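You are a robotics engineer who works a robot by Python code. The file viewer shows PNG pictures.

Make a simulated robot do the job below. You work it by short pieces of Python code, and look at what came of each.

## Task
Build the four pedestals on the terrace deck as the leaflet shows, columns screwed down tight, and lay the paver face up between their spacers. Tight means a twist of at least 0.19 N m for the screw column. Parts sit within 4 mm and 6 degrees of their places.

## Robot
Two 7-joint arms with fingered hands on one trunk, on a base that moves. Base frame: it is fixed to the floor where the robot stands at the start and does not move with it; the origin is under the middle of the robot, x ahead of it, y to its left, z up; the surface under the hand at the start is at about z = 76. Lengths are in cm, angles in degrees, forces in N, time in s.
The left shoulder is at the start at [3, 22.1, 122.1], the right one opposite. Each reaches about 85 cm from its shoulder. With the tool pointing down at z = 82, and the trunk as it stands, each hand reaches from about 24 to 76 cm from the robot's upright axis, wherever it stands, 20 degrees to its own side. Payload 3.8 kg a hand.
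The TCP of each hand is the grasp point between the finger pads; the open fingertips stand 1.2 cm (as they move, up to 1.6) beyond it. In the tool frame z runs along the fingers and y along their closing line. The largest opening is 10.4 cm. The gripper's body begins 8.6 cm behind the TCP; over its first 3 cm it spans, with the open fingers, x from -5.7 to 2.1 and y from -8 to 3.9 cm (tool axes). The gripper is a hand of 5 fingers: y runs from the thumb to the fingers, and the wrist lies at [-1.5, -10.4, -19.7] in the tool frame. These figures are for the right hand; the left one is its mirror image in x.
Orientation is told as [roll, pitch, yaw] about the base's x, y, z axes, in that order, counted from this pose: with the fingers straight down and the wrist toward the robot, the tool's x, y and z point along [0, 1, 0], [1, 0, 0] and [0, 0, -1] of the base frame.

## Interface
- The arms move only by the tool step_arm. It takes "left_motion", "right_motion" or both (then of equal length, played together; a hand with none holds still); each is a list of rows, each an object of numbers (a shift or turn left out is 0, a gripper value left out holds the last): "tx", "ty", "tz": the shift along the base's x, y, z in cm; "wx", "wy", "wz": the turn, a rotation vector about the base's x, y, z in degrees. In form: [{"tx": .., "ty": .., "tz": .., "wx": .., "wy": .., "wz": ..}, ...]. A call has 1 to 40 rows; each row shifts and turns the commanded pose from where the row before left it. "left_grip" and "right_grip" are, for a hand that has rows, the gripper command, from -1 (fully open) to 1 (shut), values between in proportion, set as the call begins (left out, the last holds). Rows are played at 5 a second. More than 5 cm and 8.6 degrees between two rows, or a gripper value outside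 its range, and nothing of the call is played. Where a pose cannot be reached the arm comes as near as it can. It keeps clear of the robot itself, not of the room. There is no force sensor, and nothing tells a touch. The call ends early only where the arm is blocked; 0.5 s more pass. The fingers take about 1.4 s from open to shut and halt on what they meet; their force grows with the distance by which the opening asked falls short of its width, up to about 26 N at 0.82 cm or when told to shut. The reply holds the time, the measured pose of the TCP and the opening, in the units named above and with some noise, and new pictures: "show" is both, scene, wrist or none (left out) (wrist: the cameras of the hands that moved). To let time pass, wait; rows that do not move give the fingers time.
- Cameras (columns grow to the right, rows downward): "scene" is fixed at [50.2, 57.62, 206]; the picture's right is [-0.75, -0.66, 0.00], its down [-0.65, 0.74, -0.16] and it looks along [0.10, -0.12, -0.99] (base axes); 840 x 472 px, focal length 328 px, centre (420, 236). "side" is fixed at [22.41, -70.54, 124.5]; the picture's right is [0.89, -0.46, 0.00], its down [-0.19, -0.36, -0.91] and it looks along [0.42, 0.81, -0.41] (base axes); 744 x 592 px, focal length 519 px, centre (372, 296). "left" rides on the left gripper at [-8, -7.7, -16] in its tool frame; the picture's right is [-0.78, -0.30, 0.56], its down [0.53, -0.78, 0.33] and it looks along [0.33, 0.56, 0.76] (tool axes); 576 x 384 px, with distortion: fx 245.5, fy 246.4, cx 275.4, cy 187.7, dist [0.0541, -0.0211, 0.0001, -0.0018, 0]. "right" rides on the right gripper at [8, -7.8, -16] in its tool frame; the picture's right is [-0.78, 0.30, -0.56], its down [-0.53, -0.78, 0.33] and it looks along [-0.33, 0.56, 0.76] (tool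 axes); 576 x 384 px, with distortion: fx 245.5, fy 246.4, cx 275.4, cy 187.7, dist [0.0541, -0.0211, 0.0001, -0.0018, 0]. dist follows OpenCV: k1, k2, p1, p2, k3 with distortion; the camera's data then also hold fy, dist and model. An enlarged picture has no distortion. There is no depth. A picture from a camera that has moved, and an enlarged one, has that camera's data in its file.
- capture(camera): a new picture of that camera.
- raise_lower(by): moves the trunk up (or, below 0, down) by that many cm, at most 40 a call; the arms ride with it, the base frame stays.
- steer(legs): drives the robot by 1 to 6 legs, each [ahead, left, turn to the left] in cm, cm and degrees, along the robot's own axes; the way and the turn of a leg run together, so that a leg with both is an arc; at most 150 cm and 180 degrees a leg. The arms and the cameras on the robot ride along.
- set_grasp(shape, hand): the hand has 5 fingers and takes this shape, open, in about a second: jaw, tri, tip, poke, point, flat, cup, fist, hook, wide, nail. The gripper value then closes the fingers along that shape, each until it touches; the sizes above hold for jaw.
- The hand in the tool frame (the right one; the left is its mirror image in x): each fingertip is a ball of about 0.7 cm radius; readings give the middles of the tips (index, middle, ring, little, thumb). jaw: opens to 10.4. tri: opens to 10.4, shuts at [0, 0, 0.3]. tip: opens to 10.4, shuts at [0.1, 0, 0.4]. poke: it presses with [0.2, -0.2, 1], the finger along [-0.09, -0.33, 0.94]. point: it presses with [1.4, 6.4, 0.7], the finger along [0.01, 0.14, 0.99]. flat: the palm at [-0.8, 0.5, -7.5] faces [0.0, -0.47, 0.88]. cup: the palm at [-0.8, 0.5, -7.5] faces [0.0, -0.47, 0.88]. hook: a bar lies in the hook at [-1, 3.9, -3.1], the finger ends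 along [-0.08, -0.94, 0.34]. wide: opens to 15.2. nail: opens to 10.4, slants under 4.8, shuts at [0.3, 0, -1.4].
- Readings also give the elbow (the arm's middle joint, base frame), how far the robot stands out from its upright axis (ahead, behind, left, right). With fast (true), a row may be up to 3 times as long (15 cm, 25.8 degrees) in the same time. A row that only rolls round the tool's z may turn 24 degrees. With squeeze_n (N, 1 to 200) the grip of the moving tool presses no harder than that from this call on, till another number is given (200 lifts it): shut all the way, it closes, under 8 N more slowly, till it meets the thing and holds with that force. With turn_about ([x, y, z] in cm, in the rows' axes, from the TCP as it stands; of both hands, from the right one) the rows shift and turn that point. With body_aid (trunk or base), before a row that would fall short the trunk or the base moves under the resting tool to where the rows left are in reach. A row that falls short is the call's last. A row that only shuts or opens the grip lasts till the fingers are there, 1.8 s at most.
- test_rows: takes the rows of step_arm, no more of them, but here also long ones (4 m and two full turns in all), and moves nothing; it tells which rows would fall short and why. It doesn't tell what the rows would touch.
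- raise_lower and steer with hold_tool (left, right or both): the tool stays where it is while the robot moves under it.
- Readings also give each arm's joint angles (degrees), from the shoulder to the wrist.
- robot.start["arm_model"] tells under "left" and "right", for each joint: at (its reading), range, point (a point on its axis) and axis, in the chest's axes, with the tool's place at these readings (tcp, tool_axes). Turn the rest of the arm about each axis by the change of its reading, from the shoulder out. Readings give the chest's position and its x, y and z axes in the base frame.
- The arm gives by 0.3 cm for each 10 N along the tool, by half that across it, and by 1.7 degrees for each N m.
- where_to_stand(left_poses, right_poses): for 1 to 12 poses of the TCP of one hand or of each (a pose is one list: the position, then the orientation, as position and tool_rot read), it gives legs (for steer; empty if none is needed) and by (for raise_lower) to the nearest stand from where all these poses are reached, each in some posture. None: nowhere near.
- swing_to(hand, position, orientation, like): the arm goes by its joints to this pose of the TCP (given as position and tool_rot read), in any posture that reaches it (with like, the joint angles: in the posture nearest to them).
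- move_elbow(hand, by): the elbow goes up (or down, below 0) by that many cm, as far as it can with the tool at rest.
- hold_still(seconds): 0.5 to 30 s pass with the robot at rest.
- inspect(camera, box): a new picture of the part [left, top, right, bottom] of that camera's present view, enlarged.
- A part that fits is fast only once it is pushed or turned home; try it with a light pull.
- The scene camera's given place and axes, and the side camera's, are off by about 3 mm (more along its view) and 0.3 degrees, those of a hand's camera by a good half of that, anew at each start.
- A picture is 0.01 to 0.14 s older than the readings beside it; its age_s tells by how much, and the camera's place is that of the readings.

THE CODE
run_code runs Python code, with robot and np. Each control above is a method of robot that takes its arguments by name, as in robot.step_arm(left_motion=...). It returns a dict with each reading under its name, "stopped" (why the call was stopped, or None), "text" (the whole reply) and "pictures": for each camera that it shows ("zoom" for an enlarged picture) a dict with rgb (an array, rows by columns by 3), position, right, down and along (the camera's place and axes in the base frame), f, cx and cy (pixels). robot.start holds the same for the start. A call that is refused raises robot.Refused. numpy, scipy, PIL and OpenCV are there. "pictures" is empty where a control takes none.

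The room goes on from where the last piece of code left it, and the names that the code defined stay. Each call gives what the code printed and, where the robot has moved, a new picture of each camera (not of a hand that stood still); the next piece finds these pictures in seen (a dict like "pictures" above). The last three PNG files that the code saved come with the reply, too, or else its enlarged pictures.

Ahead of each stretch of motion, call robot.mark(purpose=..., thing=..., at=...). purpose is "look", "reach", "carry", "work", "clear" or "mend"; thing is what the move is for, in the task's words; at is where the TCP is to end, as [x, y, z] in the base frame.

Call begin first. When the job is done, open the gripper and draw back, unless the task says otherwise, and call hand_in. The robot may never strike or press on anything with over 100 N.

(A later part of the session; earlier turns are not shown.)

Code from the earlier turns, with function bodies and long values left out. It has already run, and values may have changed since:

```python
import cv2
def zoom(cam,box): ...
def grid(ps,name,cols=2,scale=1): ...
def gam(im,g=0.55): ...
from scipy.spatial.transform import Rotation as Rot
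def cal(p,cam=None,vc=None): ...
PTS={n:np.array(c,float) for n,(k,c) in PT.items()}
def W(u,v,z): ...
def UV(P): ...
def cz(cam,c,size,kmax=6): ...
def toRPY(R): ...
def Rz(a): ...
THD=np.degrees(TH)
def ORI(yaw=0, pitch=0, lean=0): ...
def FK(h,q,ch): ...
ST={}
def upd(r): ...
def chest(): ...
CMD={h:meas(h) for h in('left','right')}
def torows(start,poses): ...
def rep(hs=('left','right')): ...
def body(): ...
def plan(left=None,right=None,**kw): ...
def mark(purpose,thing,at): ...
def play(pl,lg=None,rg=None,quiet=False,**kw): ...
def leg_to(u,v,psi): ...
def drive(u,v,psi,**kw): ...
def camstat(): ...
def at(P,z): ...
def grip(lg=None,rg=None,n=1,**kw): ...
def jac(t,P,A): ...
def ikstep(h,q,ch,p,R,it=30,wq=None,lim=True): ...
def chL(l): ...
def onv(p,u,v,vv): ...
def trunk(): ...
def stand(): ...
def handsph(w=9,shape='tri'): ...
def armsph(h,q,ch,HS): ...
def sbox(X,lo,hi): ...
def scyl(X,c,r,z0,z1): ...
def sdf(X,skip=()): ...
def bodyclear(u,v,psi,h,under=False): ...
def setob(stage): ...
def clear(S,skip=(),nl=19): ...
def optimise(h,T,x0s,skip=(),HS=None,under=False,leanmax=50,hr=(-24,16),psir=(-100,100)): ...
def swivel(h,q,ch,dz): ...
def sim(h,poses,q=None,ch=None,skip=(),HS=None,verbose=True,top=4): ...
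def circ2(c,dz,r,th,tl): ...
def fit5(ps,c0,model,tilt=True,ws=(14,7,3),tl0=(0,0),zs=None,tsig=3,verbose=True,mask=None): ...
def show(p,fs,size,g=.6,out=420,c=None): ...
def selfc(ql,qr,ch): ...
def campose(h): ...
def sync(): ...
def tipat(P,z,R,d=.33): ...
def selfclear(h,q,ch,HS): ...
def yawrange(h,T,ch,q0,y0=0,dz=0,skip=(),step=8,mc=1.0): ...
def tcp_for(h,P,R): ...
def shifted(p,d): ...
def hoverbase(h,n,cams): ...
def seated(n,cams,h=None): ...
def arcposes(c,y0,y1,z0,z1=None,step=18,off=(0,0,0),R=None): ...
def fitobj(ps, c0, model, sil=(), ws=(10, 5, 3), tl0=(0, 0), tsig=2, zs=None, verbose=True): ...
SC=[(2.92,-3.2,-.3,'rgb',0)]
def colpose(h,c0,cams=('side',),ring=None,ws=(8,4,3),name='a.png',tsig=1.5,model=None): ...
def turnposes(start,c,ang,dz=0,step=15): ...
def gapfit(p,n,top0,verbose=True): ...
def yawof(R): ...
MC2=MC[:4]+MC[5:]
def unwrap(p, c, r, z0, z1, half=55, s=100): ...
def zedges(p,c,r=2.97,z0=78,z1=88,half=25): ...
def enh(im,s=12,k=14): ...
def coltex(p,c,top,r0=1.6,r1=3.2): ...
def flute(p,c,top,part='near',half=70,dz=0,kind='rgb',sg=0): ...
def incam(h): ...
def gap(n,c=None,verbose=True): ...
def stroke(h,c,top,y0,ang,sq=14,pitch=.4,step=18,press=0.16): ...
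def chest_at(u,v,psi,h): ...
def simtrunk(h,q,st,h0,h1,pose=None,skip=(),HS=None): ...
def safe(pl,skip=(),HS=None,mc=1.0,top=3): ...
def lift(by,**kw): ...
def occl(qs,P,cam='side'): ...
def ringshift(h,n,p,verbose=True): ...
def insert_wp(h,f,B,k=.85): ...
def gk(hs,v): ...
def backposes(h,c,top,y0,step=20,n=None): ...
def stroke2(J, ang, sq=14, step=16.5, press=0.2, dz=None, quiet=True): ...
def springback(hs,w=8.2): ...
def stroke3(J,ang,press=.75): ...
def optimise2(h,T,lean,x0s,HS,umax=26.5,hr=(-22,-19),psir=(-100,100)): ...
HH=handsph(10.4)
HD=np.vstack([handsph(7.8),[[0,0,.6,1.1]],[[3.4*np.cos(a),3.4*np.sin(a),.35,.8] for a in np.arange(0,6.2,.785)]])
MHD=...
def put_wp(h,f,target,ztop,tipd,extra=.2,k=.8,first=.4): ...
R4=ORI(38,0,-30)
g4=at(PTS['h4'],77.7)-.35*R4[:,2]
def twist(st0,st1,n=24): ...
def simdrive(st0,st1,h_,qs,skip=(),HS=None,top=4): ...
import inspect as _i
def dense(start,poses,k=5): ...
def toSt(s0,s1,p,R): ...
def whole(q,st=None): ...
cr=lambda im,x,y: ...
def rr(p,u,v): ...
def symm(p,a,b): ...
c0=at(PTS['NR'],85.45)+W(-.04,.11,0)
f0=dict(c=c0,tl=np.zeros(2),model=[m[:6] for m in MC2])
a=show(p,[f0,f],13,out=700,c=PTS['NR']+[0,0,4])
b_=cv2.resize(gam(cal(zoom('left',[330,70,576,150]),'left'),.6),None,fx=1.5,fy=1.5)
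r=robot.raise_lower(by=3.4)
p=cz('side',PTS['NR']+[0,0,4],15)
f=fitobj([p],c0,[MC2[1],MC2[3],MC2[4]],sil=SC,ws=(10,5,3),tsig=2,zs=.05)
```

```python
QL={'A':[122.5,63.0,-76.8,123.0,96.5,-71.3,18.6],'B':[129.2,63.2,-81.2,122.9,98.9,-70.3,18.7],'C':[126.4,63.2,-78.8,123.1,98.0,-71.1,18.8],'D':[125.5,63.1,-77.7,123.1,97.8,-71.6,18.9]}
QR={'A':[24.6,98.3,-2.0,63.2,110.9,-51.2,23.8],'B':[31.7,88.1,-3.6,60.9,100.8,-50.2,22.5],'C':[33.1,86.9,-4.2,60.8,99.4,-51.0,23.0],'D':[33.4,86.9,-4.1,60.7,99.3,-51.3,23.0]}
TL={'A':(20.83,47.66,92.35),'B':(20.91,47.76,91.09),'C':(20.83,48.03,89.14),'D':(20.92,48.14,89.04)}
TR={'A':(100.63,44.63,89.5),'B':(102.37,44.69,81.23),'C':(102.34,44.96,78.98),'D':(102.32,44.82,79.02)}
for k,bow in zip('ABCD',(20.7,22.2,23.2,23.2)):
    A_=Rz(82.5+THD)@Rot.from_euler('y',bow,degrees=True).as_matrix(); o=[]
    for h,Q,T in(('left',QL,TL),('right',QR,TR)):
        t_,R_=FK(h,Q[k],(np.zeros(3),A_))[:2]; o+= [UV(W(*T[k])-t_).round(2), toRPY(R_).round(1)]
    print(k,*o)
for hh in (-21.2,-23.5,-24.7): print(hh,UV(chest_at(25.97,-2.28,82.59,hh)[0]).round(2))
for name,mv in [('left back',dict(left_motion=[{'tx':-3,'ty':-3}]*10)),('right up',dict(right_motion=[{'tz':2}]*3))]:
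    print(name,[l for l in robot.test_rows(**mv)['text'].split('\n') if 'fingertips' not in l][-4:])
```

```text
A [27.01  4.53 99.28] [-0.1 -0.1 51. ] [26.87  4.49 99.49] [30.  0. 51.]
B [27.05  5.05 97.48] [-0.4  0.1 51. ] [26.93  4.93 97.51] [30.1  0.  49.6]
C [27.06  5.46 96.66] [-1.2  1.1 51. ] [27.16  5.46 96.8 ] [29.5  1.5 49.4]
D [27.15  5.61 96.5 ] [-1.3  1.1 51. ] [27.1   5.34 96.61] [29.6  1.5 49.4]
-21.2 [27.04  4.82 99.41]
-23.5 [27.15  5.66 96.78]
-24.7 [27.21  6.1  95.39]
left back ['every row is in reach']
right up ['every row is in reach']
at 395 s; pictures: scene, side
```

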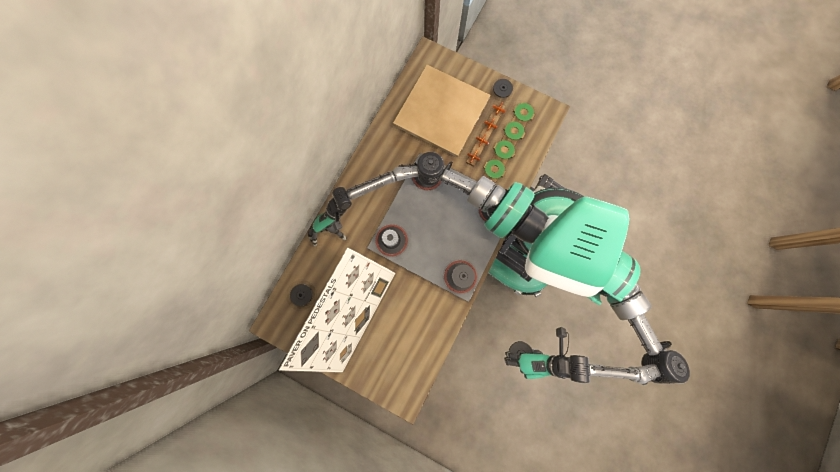

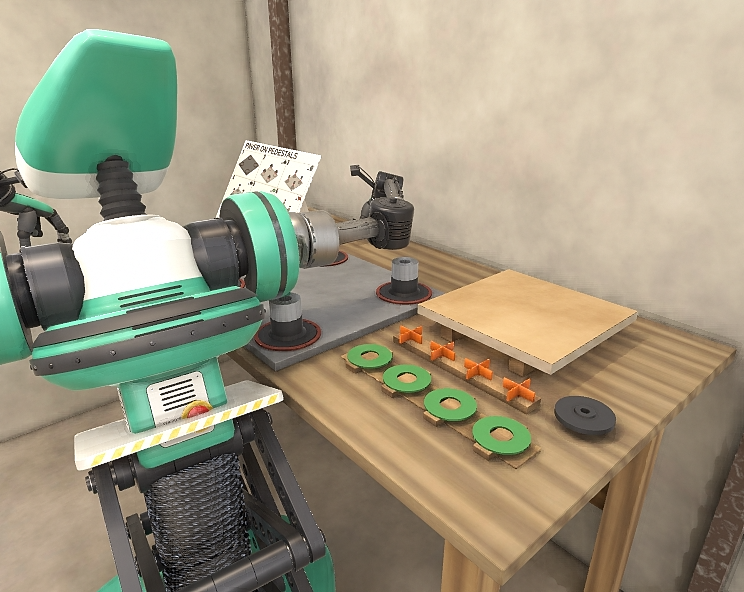

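```python
def state():
    print(ST['clock'],ST['trunk travel left (down, up)'],ST['robot x, y, heading'],ST['chest position'],ST['chest axes'][0],ST['chest axes'][1][2]); rep()
mark('mend','hand height',CMD['right'][0]+[0,0,2.6])
pl=plan(left=[(CMD['left'][0]+[0,0,2.6],ORI(37.5))],right=[(CMD['right'][0]+[0,0,2.6],ORI(37,0,-30))],v=.7,blend=0)
safe(pl,HS={'left':HD,'right':HH})
r=robot.step_arm(**{h+'_motion':torows(CMD[h],ps_) for h,ps_ in pl.items()}); upd(r); print(r['stopped']); sync(); state()
grid([gam(cz('side',PTS['NR']+[0,0,7],20),.7),gam(cal(zoom('side',[60,330,360,592]),'side'),.7)],'a.png',2)
```

```text
left err 0.0 q [128.  62. -76. 122.  99. -74.  19.] margin 21 j4 el [-17.  31. 100.] [('NL', (24.8, 48, 0)), ('table', (26.0, 33, 0)), ('deck', (28.0, 48, 0))]
right err 0.0 q [ 36.  87.  -3.  60.  99. -53.  22.] margin 58 j4 el [79.  5. 94.] [('NR', (0.5, 0, 0)), ('FR', (1.0, 5, 0)), ('wall', (2.7, 42, 4))]
stopped in row 2 (right hand): the arm was blocked; the commanded pose is now the measured one
396.3 [-6.1, 39.6] [25.88, 3.39, 96.0] [24.86, 11.6, 96.56] [-0.0925, 0.914, -0.395] -0.001
left uv [20.8  48.07 89.32] err [-0.06 -0.    0.04] rot [0.04 0.02 0.01] open 7.79 elb [-16.89  30.64  98.83] q [125.5, 62.9, -77.3, 122.9, 97.9, -72.0, 19.0]
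right uv [102.34  44.88  79.  ] err [ 0.05  0.04 -0.01] rot [-0.06  0.06 -0.03] open 10.21 elb [78.92  5.65 94.09] q [32.4, 87.3, -3.8, 60.8, 100.1, -50.9, 22.9]
at 396 s; pictures: scene, side, a.png
```

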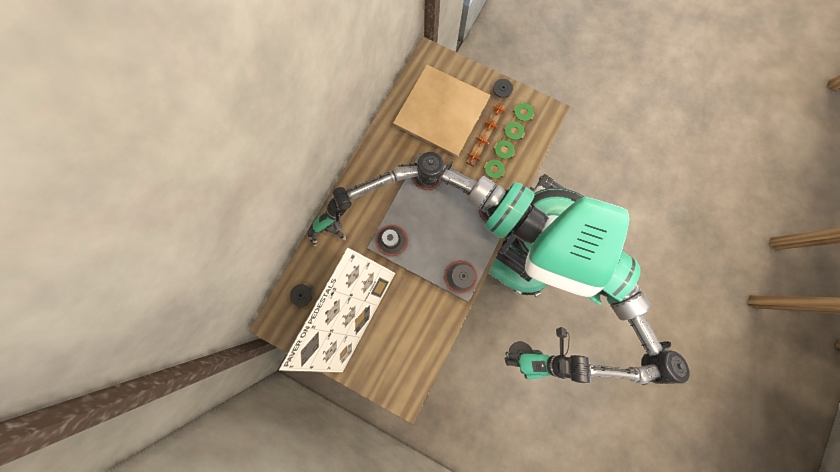

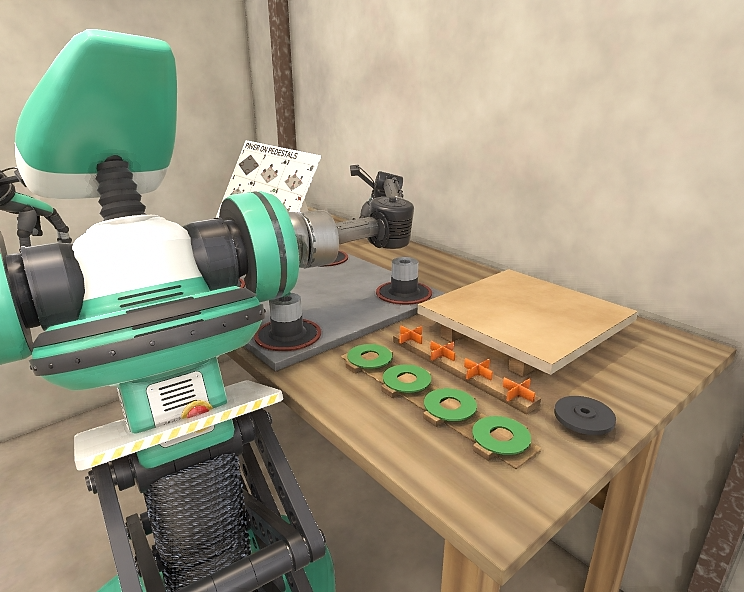

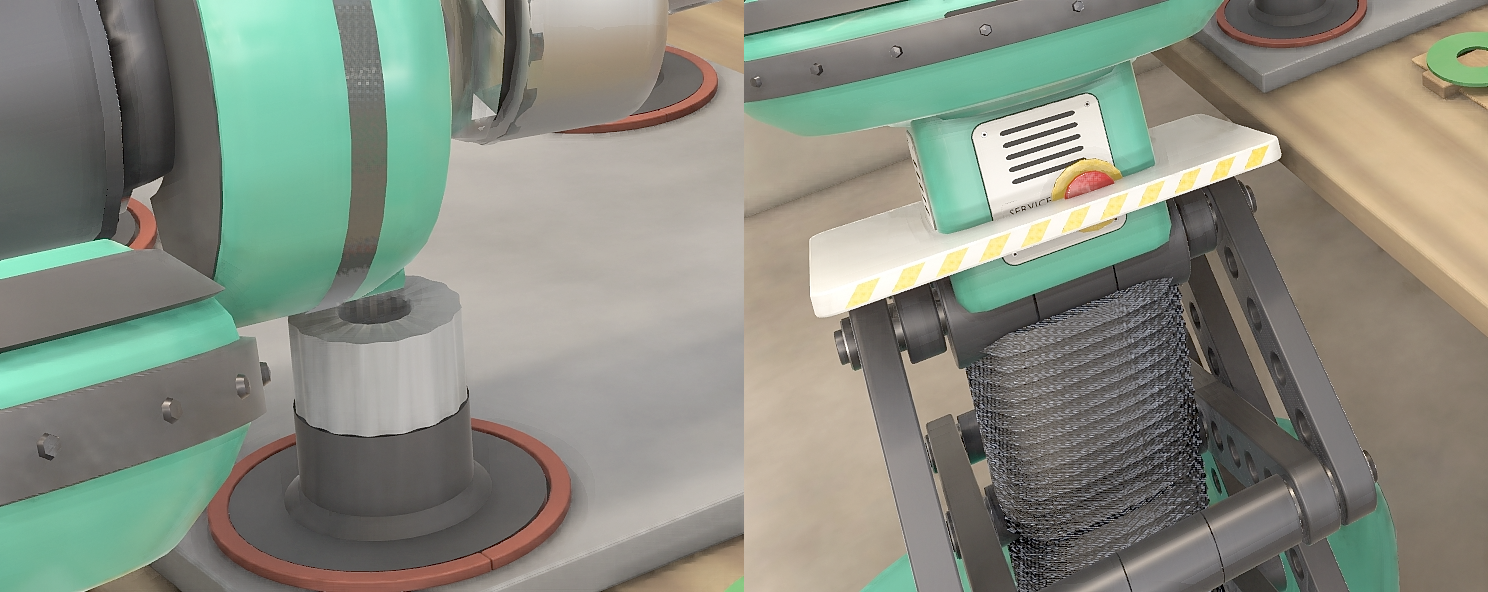

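```python
mark('mend','trunk height',CMD['right'][0]+[0,0,1])
try:
    r=robot.raise_lower(by=1.0); upd(r); print(r['stopped']); sync(); state()
except robot.Refused as e: print('refused',e)
grid([gam(cz('side',PTS['NR']+[0,0,7],20),.7)],'a.png',1)
```

```text
the arm was blocked; the commanded pose is now the measured one
397.3 [-7.0, 38.7] [25.88, 3.39, 96.0] [25.05, 11.25, 97.59] [-0.0936, 0.9207, -0.3789] -0.0004
left uv [20.81 48.   90.37] err [-0.03  0.01 -0.08] rot [0.03 0.03 0.  ] open 7.72 elb [-14.94  32.6   94.42] q [101.6, 57.0, -52.1, 122.2, 89.9, -83.3, 19.5]
right uv [102.42  44.61  80.59] err [-0.   -0.08  0.05] rot [ 0.02 -0.02  0.06] open 10.21 elb [78.04  6.33 91.34] q [37.5, 78.0, 5.7, 60.0, 83.9, -59.6, 23.0]
at 397 s; pictures: scene, right, left, side, a.png
```

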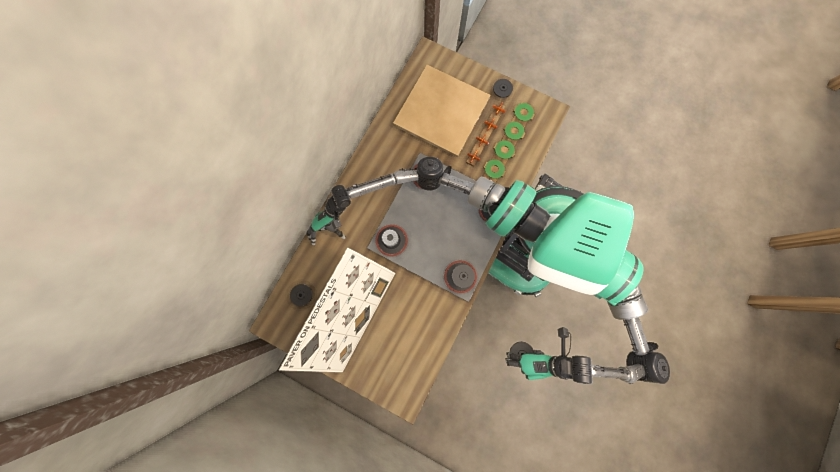

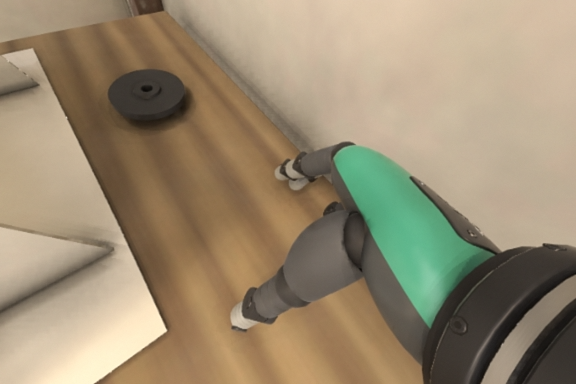

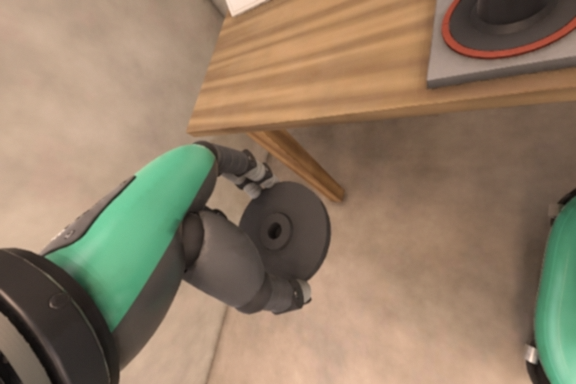

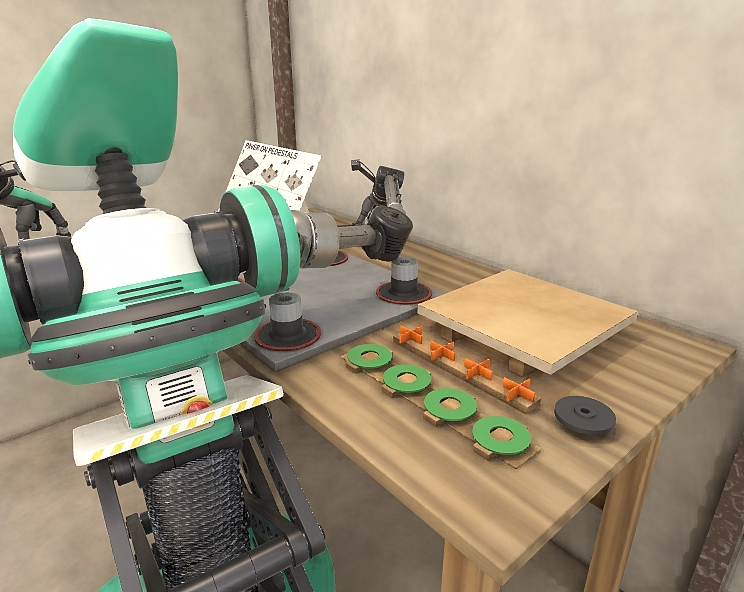

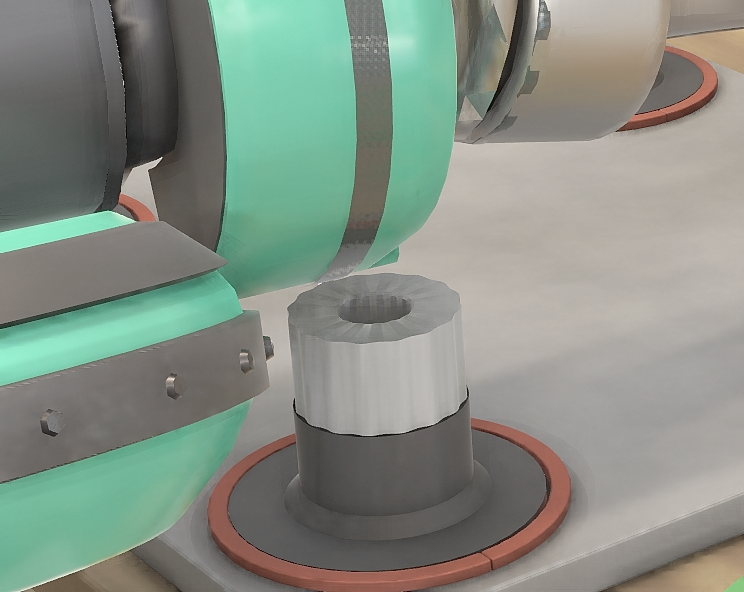

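```python
S,t,R,P=armsph('right',ST['right_joint angles'],chest(),HH); print(sorted([(round(float(c.min()),1),k,int(c.argmin())) for k,c in clear(S).items()])[:5])
p=cz('side',PTS['FR']+[0,0,6],18); c1=at(PTS['FR'],85.45)+W(-.01,-.09,0)
f=fitobj([p],c1,[MC2[1],MC2[3],MC2[4]],sil=SC,ws=(10,5,3),tsig=2,zs=.05); print(UV(c1))
grid([gam(p,.7),gam(cz('scene',PTS['FR']+[0,0,6],22),.7)],'a.png',2)
q=np.array(ST['right_joint angles'])
for dz in (1,2,3,4,5): q2=swivel('right',q,chest(),dz); S,t,R,P=armsph('right',q2,chest(),HH); print(dz,q2.round(0),UV(P[3]).round(1),clear(S)['FR'].min().round(1))
```

```text
[(-0.5, 'FR', 5), (1.6, 'NR', 0), (2.6, 'wall', 42), (6.2, 'deck', 5), (6.8, 'leaf', 24)]
uv [80.68  2.8  85.5 ] tilt [-0.24 -0.08] inl 170 178
[80.75  2.81 85.45]
1 [ 37.  80.   3.  60.  88. -58.  23.] [78.5  6.1 92.2] 0.1
2 [ 36.  83.  -1.  60.  92. -55.  23.] [78.6  5.8 93.2] 1.0
3 [ 37.  85.  -6.  60.  96. -53.  23.] [78.7  5.6 94.2] 1.8
4 [ 44.  87. -16.  60. 100. -51.  23.] [78.7  5.4 95.2] 2.8
5 [ 90.  89. -66.  60. 104. -49.  22.] [78.7  5.4 96.1] 3.7
at 397 s; pictures: a.png
```

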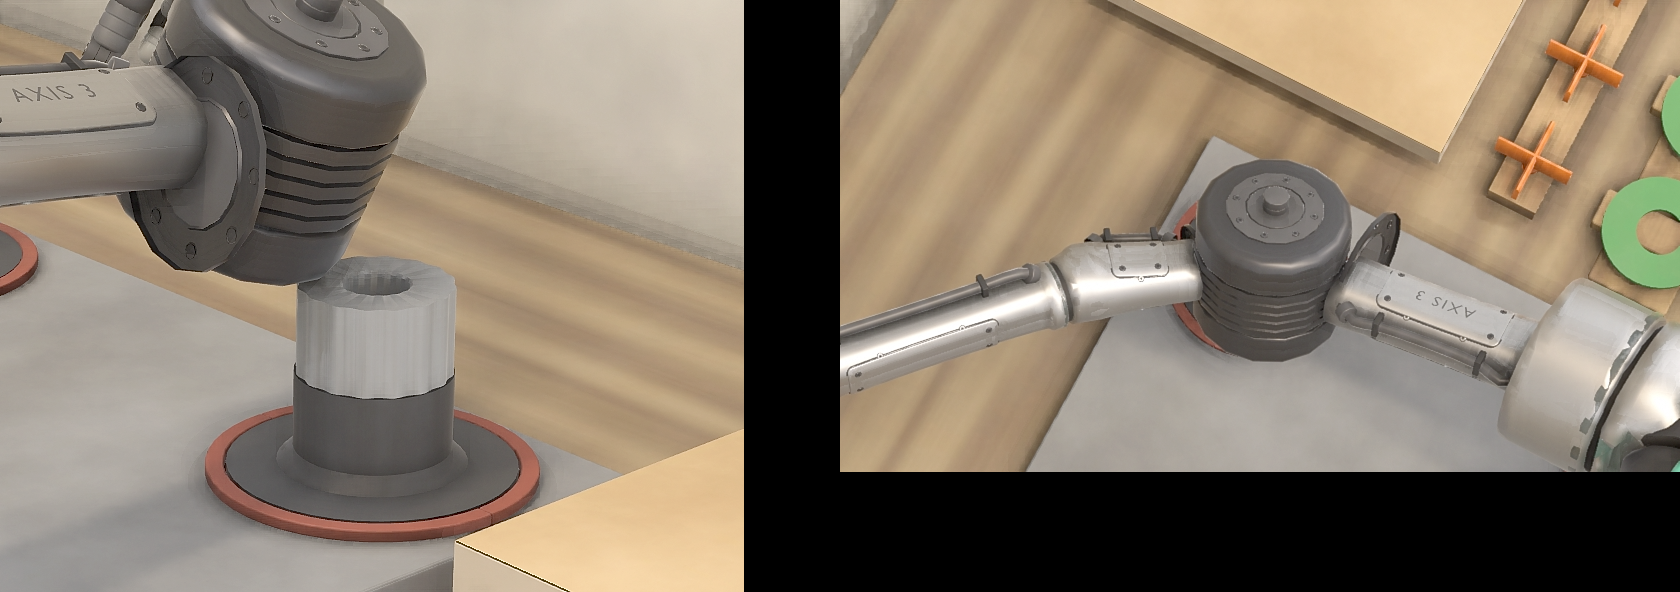

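```python
mark('mend','elbow height',CMD['right'][0])
r=robot.move_elbow(hand='right',by=1.5); upd(r); print(r['stopped']); sync(); state()
grid([gam(cz('side',PTS['FR']+[0,0,6],18),.7),gam(cz('side',PTS['NR']+[0,0,7],20),.7)],'a.png',2)
```

```text
None
398.2 [-7.0, 38.7] [25.88, 3.39, 96.0] [25.1, 11.28, 97.58] [-0.0936, 0.9206, -0.3791] 0.0001
left uv [20.98 47.9  90.49] err [ 0.05  0.01 -0.03] rot [ 0.05  0.03 -0.02] open 7.72 elb [-15.06  32.41  94.77] q [101.8, 57.0, -52.1, 122.3, 90.0, -83.3, 19.6]
right uv [102.45  44.63  80.55] err [-0.   -0.08  0.04] rot [ 0.01 -0.03  0.06] open 10.21 elb [78.5   5.63 92.73] q [36.3, 81.5, 1.2, 60.0, 89.7, -56.4, 23.3]
at 398 s; pictures: scene, side, a.png
```

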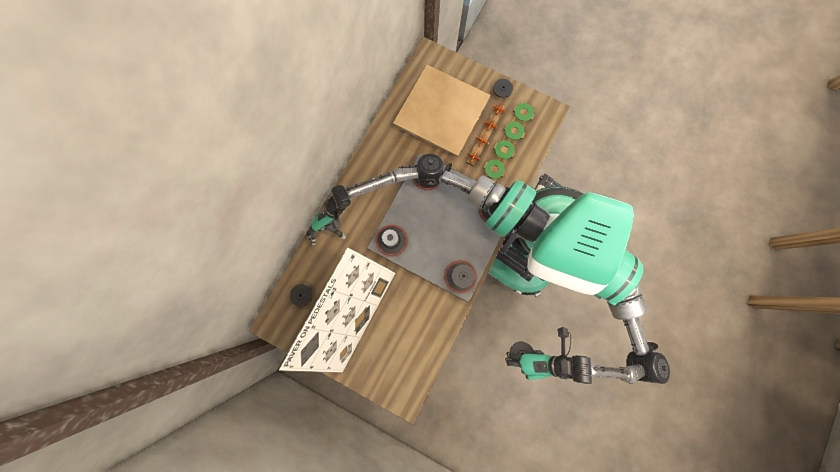

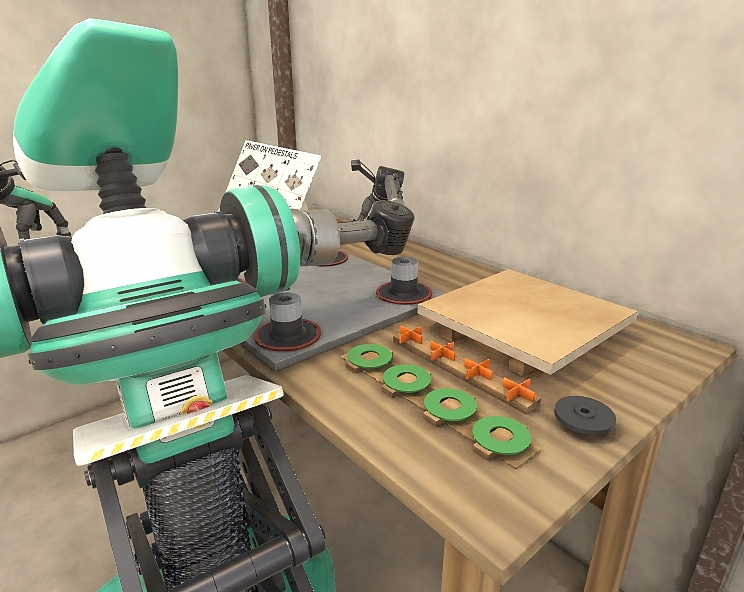

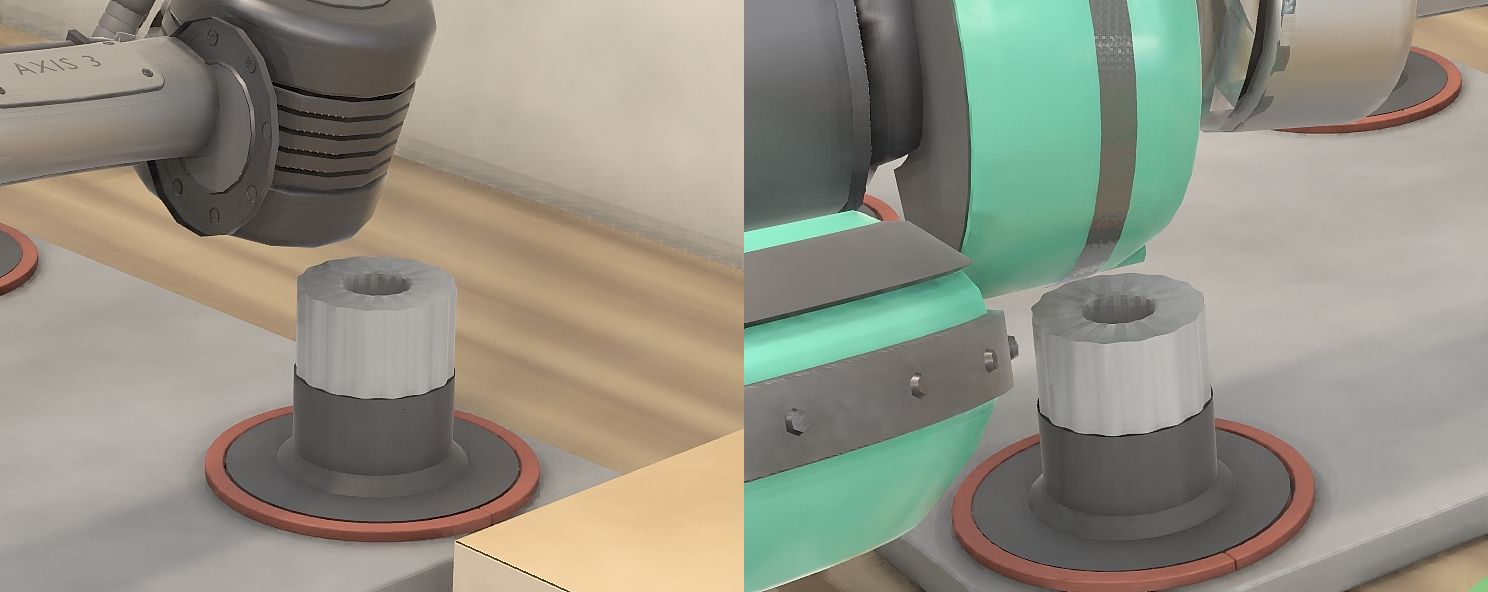

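```python
src=_i.getsource(armsph).replace('[(0,9),(.35,6)','[(0,9.8),(.35,6)').replace('    return np.vstack','    L[0][:3]=sh+(P[0]-sh)*.3\n    return np.vstack'); exec(src); ARMSRC=src
st=stand(); qn=np.array(ST['right_joint angles']); print(trunk(), chest()[0]-chest_at(*st,trunk())[0])
S,t,R,P=armsph('right',qn,chest(),HH); print(sorted([(round(float(c.min()),1),k,int(c.argmin())) for k,c in clear(S).items()])[:3])
for dz in (2.2,3):
  q1=swivel('right',qn,chest(),dz)
  for hh in (-19.5,-18.5):
    q=simtrunk('right',q1,st,trunk(),hh,HS=HH)
    for s_ in [(25.9,19.6,82.6),(25.9,20.3,82.0),(26.0,19,83.2)]:
        print(dz,hh,s_); simdrive(st,s_,hh,{'right':q},HS=HH,top=5); a=toSt(st,s_,*CMD['right'])
        sim('right',dense(a,[(g4+[0,0,2.0],R4),(g4,R4)],8),q=q,ch=chest_at(*s_,hh),HS=HH,top=4)
```

```text
-22.5 [-0.13  0.26 -0.34]
[(0.5, 'FR', 5), (0.9, 'NR', 0), (2.5, 'wall', 42)]
trunk right err 0.0 [ 42.  81. -13.  57.  94. -51.  21.] [78.  6. 96.] [('NR', (1.2, 0)), ('wall', (2.6, 42)), ('FR', (2.9, 5))]
2.2 -19.5 (25.9, 19.6, 82.6)
drive [-1.4  5.2  6.7 73.4] under 3.0 [('r:leaf', (2.2, 11, 23)), ('r:wall', (2.6, 42, 15)), ('r:NL', (3.9, 0, 23)), ('r:FR', (4.0, 5, 0)), ('r:FL', (4.3, 5, 23))]
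right err 0.0 q [ 43.  77. -14.  55.  93. -48.  18.] margin 53 j4 el [78. 29. 94.] [('leaf', (2.0, 10, 7)), ('FL', (2.4, 5, 15)), ('wall', (2.7, 42, 0)), ('NL', (3.9, 0, 0))]
2.2 -19.5 (25.9, 20.3, 82.0)
drive [-1.5  5.2  6.7 72.5] under 3.0 [('r:wall', (2.2, 42, 23)), ('r:leaf', (2.4, 11, 23)), ('r:NL', (3.8, 0, 23)), ('r:FR', (4.0, 5, 0)), ('r:FL', (4.3, 5, 23))]
right err 0.0 q [ 41.  77. -14.  57.  94. -48.  18.] margin 54 j4 el [78. 29. 95.] [('leaf', (2.1, 10, 7)), ('wall', (2.3, 42, 0)), ('FL', (2.6, 5, 15)), ('NL', (3.8, 0, 0))]
2.2 -19.5 (26.0, 19, 83.2)
drive [-1.4  5.2  6.7 74.1] under 3.0 [('r:leaf', (2.1, 11, 23)), ('r:wall', (2.6, 42, 3)), ('r:FR', (4.0, 5, 0)), ('r:NL', (4.0, 0, 23)), ('r:FL', (4.4, 5, 23))]
right err 0.0 q [ 43.  77. -14.  55.  93. -48.  17.] margin 52 j4 el [78. 29. 94.] [('leaf', (2.0, 10, 7)), ('FL', (2.4, 5, 15)), ('wall', (3.0, 42, 0)), ('NL', (4.0, 0, 15))]
trunk right err 0.0 [ 43.  79. -14.  56.  92. -50.  21.] [78.  6. 97.] [('NR', (1.2, 0)), ('wall', (2.6, 42)), ('FR', (2.9, 5))]
2.2 -18.5 (25.9, 19.6, 82.6)
drive [-1.4  6.2  6.7 73.4] under 3.0 [('r:leaf', (2.0, 11, 23)), ('r:wall', (2.6, 42, 15)), ('r:FR', (4.5, 5, 0)), ('r:FL', (4.8, 5, 23)), ('r:NL', (5.1, 0, 23))]
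right err 0.0 q [ 44.  75. -15.  54.  92. -48.  16.] margin 51 j4 el [78. 29. 95.] [('leaf', (1.8, 10, 7)), ('wall', (2.7, 42, 0)), ('FL', (2.9, 5, 15)), ('table', (4.8, 23, 15))]
2.2 -18.5 (25.9, 20.3, 82.0)
drive [-1.5  6.2  6.7 72.5] under 3.0 [('r:wall', (2.2, 42, 23)), ('r:leaf', (2.2, 11, 23)), ('r:FR', (4.5, 5, 0)), ('r:FL', (4.7, 5, 23)), ('r:NL', (5.1, 0, 23))]
right err 0.0 q [ 42.  75. -15.  55.  93. -47.  17.] margin 53 j4 el [78. 29. 95.] [('leaf', (1.9, 10, 7)), ('wall', (2.3, 42, 0)), ('FL', (3.0, 5, 15)), ('table', (4.8, 23, 15))]
2.2 -18.5 (26.0, 19, 83.2)
drive [-1.4  6.2  6.7 74.1] under 3.0 [('r:leaf', (1.9, 11, 23)), ('r:wall', (2.6, 42, 3)), ('r:FR', (4.5, 5, 0)), ('r:FL', (4.8, 5, 23)), ('r:NL', (5.2, 0, 23))]
right err 0.0 q [ 44.  75. -15.  53.  92. -48.  16.] margin 51 j4 el [78. 29. 95.] [('leaf', (1.8, 10, 7)), ('FL', (2.9, 5, 15)), ('wall', (3.0, 42, 0)), ('table', (4.8, 23, 15))]
trunk right err 0.0 [ 52.  84. -29.  57. 100. -48.  21.] [79.  5. 98.] [('NR', (1.2, 0)), ('wall', (2.6, 42)), ('FR', (3.6, 5))]
3 -19.5 (25.9, 19.6, 82.6)
drive [-1.4  5.2  6.7 73.4] under 3.0 [('r:leaf', (2.0, 11, 23)), ('r:wall', (2.6, 42, 15)), ('r:NL', (3.9, 0, 23)), ('r:NR', (4.8, 0, 1)), ('r:FR', (5.3, 5, 0))]
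right err 0.0 q [ 50.  81. -29.  55. 101. -45.  17.] margin 53 j4 el [78. 29. 96.] [('leaf', (1.9, 10, 7)), ('wall', (2.7, 42, 0)), ('NL', (3.9, 0, 0)), ('FL', (4.0, 5, 15))]
3 -19.5 (25.9, 20.3, 82.0)
drive [-1.5  5.2  6.7 72.5] under 3.0 [('r:wall', (2.2, 42, 23)), ('r:leaf', (2.2, 11, 23)), ('r:NL', (3.8, 0, 23)), ('r:NR', (4.8, 0, 1)), ('r:FR', (5.3, 5, 0))]
right err 0.0 q [ 50.  81. -29.  57. 102. -44.  17.] margin 54 j4 el [78. 29. 96.] [('leaf', (2.0, 10, 7)), ('wall', (2.3, 42, 0)), ('NL', (3.8, 0, 0)), ('FL', (4.2, 5, 15))]
3 -19.5 (26.0, 19, 83.2)
drive [-1.4  5.2  6.7 74.1] under 3.0 [('r:leaf', (1.9, 11, 23)), ('r:wall', (2.6, 42, 3)), ('r:NL', (4.0, 0, 23)), ('r:NR', (4.8, 0, 1)), ('r:FR', (5.3, 5, 0))]
right err 0.0 q [ 51.  80. -29.  55. 101. -45.  17.] margin 52 j4 el [78. 29. 96.] [('leaf', (2.0, 10, 8)), ('wall', (3.0, 42, 0)), ('FL', (4.0, 5, 15)), ('NL', (4.0, 0, 15))]
trunk right err 0.0 [ 52.  82. -29.  56.  99. -47.  20.] [78.  6. 98.] [('NR', (1.2, 0)), ('wall', (2.6, 42)), ('FR', (3.6, 5))]
3 -18.5 (25.9, 19.6, 82.6)
drive [-1.4  6.2  6.7 73.4] under 3.0 [('r:leaf', (1.9, 11, 23)), ('r:wall', (2.6, 42, 15)), ('r:NL', (5.1, 0, 23)), ('r:FR', (5.9, 5, 0)), ('r:NR', (5.9, 0, 0))]
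right err 0.0 q [ 51.  79. -29.  54. 100. -44.  16.] margin 51 j4 el [78. 29. 97.] [('leaf', (1.8, 10, 8)), ('wall', (2.7, 42, 0)), ('FL', (4.5, 5, 15)), ('table', (4.8, 23, 15))]
3 -18.5 (25.9, 20.3, 82.0)
drive [-1.5  6.2  6.7 72.5] under 3.0 [('r:leaf', (2.0, 11, 23)), ('r:wall', (2.2, 42, 23)), ('r:NL', (5.1, 0, 23)), ('r:FR', (5.9, 5, 0)), ('r:NR', (5.9, 0, 0))]
right err 0.0 q [ 50.  79. -29.  55. 101. -44.  16.] margin 53 j4 el [78. 29. 97.] [('leaf', (1.8, 10, 7)), ('wall', (2.3, 42, 0)), ('FL', (4.6, 5, 15)), ('table', (4.8, 23, 15))]
3 -18.5 (26.0, 19, 83.2)
drive [-1.4  6.2  6.7 74.1] under 3.0 [('r:leaf', (1.7, 11, 23)), ('r:wall', (2.6, 42, 3)), ('r:NL', (5.2, 0, 23)), ('r:FR', (5.9, 5, 0)), ('r:NR', (5.9, 0, 0))]
right err 0.0 q [ 51.  79. -29.  53. 100. -44.  16.] margin 51 j4 el [78. 29. 97.] [('leaf', (1.8, 10, 8)), ('wall', (3.0, 42, 0)), ('FL', (4.4, 5, 15)), ('table', (4.8, 23, 15))]
at 398 s; pictures: none, as the robot has not moved
```

```python
r=robot.move_elbow(hand='right',by=2.5); upd(r); print(r['stopped']); state()
if not r['stopped'] and abs(trunk()+22.5)<.3:
    lift(3.0); sync(); state()
    st=stand(); q=np.array(ST['right_joint angles']); s4=(25.9,19.6,82.6)
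    simdrive(st,s4,trunk(),{'right':q,'left':ST['left_joint angles']},HS=HH,top=6)
```

```text
None
399.1 [-7.0, 38.7] [25.88, 3.4, 96.0] [25.09, 11.26, 97.81] [-0.0937, 0.9217, -0.3764] 0.0001
left uv [20.93 48.05 90.38] err [ 0.    0.16 -0.14] rot [ 0.05  0.03 -0.02] open 7.72 elb [-15.45  32.63  94.96] q [101.4, 57.1, -52.4, 122.3, 89.8, -83.0, 19.4]
right uv [102.4   44.61  80.44] err [-0.06 -0.1  -0.07] rot [ 0.01 -0.03  0.06] open 10.21 elb [78.58  5.25 95.11] q [42.4, 86.4, -13.5, 59.8, 98.6, -51.5, 22.7]
base uv [25.96 -2.7 ] head 82.59 chest [ 26.81   3.58 101.36] bow 18.9 [-10.0, 35.7] [63.0, 38.6, 53.1, 77.9] t 400.4
400.4 [-10.0, 35.7] [25.88, 3.39, 96.0] [25.25, 9.7, 101.36] [-0.0957, 0.9412, -0.3241] 0.0001
left uv [20.98 48.02 90.39] err [-0.02  0.05  0.07] rot [ 0.    0.01 -0.01] open 7.72 elb [-15.75  30.38  97.7 ] q [94.8, 58.2, -56.0, 122.1, 86.0, -77.9, 17.4]
right uv [102.37  44.5   80.29] err [-0.03 -0.05 -0.05] rot [-0.02 -0.02  0.05] open 10.21 elb [78.04  5.75 95.81] q [45.5, 79.4, -16.3, 55.9, 92.2, -51.1, 21.0]
drive [-1.4  5.2  6.7 73.4] under 3.0 [('r:leaf', (2.3, 10, 23)), ('r:wall', (2.5, 42, 0)), ('r:FR', (3.6, 5, 0)), ('r:FL', (3.7, 5, 23)), ('r:NL', (3.9, 0, 23)), ('r:NR', (4.8, 0, 1))]
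at 400 s; pictures: scene, side
```

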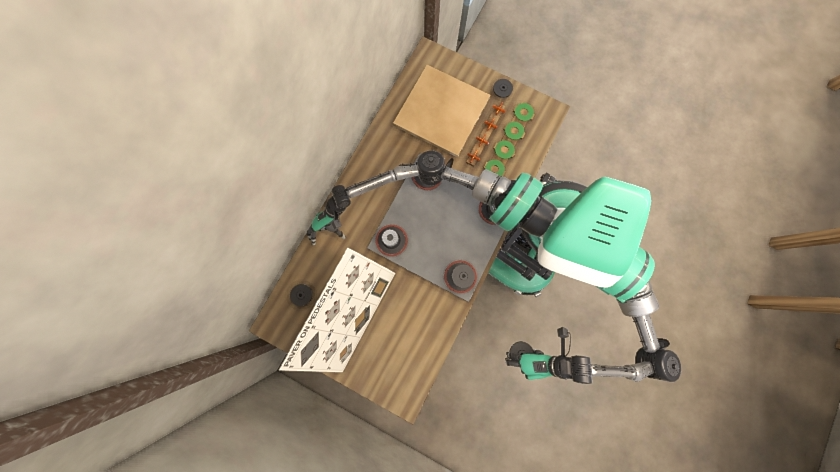

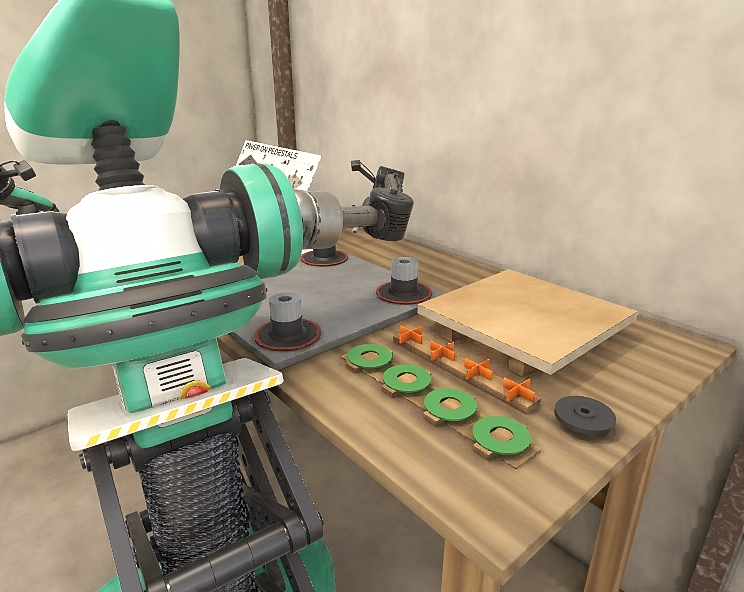

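```python
s4=(25.85,19.5,82.6); H4=trunk()
PTS['h4']=at(W(101.62,68.41,0),78.09); R4=ORI(37.5,0,-30); print('old g4 offset',UV(g4)-[101.64,68.45,78.09]); 
b=toSt(s4,st,g4+[0,0,3.2],R4); pl=plan(right=[b],v=1.5)
q=sim('right',dense(CMD['right'],pl['right'],6),HS=HH); c=simdrive(st,s4,H4,{'right':q},HS=HH,top=6)
mark('reach','head behind the leaflet',g4)
if c>1.7:
    play(pl); state(); c=simdrive(stand(),s4,trunk(),{'right':ST['right_joint angles']},HS=HH,top=6); print(leg_to(*s4))
    if c>1.7 and abs(trunk()-H4)<.4: drive(*s4)
```

```text
old g4 offset [ 0.11 -0.14 -0.09]
right err 0.0 q [ 50.  77. -17.  56.  90. -52.  20.] margin 53 j4 el [78.  7. 95.] [('wall', (2.7, 42, 2)), ('FR', (3.3, 5, 17)), ('NR', (4.8, 0, 17)), ('leaf', (5.7, 24, 17))]
drive [-1.4  5.2  6.7 73.5] under 3.0 [('r:leaf', (1.5, 10, 23)), ('r:wall', (3.1, 42, 2)), ('r:FL', (3.1, 5, 23)), ('r:FR', (3.3, 5, 0)), ('r:NL', (3.9, 0, 23)), ('r:NR', (4.8, 0, 1))]
at 400 s; pictures: none, as the robot has not moved
```

```python
b=toSt(s4,st,g4+[0,0,3.0]+W(.2,-.5,0),R4); pl=plan(right=[b],v=1.5)
play(pl); state(); c=simdrive(stand(),s4,trunk(),{'right':ST['right_joint angles']},HS=HH,top=6); print(leg_to(*s4))
if c>1.4 and abs(trunk()-H4)<.4: drive(*s4)
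state()
S,t,R,P=armsph('right',ST['right_joint angles'],chest(),HH); print(sorted([(round(float(c.min()),1),k,int(c.argmin())) for k,c in clear(S).items()])[:5])
ps=[cz('right',PTS['h4'],16),cz('scene',W(90,46,95),30),cz('side',W(70,35,90),40)]
f=fitobj(ps[:1],PTS['h4'],MHD,ws=(14,7,3),tsig=.2,zs=.01)
grid([show(ps[0],[f],16,out=472),gam(ps[1],.7),cv2.resize(gam(ps[2],.7),(593,472))],'a.png',2)
```

```text
right uv [102.2   45.55  81.07] err [ 0.14 -0.05  0.07] rot [-0.34  0.12 -0.1 ] open 10.21 elb [77.86  6.83 95.18] q [49.7, 77.3, -16.6, 54.8, 89.9, -52.6, 19.1]
401.1 [-10.0, 35.7] [25.88, 3.39, 96.0] [25.25, 9.74, 101.35] [-0.0956, 0.941, -0.3246] 0.0002
left uv [20.95 47.97 90.34] err [-0.05 -0.    0.02] rot [ 0.08  0.07 -0.01] open 7.72 elb [-15.55  30.54  97.39] q [94.9, 58.2, -55.9, 122.1, 86.0, -78.0, 17.5]
right uv [102.2   45.55  81.07] err [ 0.14 -0.05  0.07] rot [-0.34  0.12 -0.1 ] open 10.21 elb [77.86  6.83 95.18] q [49.7, 77.3, -16.6, 54.8, 89.9, -52.6, 19.1]
drive [-1.4  5.2  6.7 73.5] under 3.0 [('r:leaf', (1.6, 10, 23)), ('r:wall', (2.8, 42, 9)), ('r:FL', (3.1, 5, 23)), ('r:FR', (3.3, 5, 0)), ('r:NL', (3.9, 0, 23)), ('r:NR', (4.8, 0, 1))]
[22.01, 2.97, 0.01]
base uv [25.51 19.42] head 82.49 chest [ 26.57  25.52 101.29] bow 19.0 [-10.0, 35.6] [64.2, 35.3, 53.1, 77.6] t 403.8
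left uv [20.68 70.1  90.35] err [-0.09  0.08 -0.05] rot [-0.04 -0.04  0.02] open 7.63 elb [-15.7   52.53  97.49] q [94.9, 58.2, -55.9, 122.1, 86.0, -78.0, 17.5]
right uv [102.02  67.8   81.11] err [ 0.04 -0.02  0.02] rot [ 0.   -0.01  0.02] open 10.21 elb [77.72 28.87 95.33] q [49.3, 77.3, -16.4, 54.8, 90.2, -52.3, 19.1]
403.8 [-10.0, 35.6] [20.31, 24.81, 95.9] [19.93, 30.99, 101.29] [-0.0969, 0.9407, -0.3251] -0.0001
left uv [20.68 70.1  90.35] err [-0.09  0.08 -0.05] rot [-0.04 -0.04  0.02] open 7.63 elb [-15.7   52.53  97.49] q [94.9, 58.2, -55.9, 122.1, 86.0, -78.0, 17.5]
right uv [102.02  67.8   81.11] err [ 0.04 -0.02  0.02] rot [ 0.   -0.01  0.02] open 10.21 elb [77.72 28.87 95.33] q [49.3, 77.3, -16.4, 54.8, 90.2, -52.3, 19.1]
[(2.0, 'leaf', 11), (3.0, 'wall', 42), (3.2, 'FL', 5), (4.0, 'NL', 0), (5.9, 'wedge', 29)]
uv [101.54  68.46  78.09] tilt [ 0.04 -0.09] inl 162 221
at 404 s; pictures: scene, right, left, side, a.png
```

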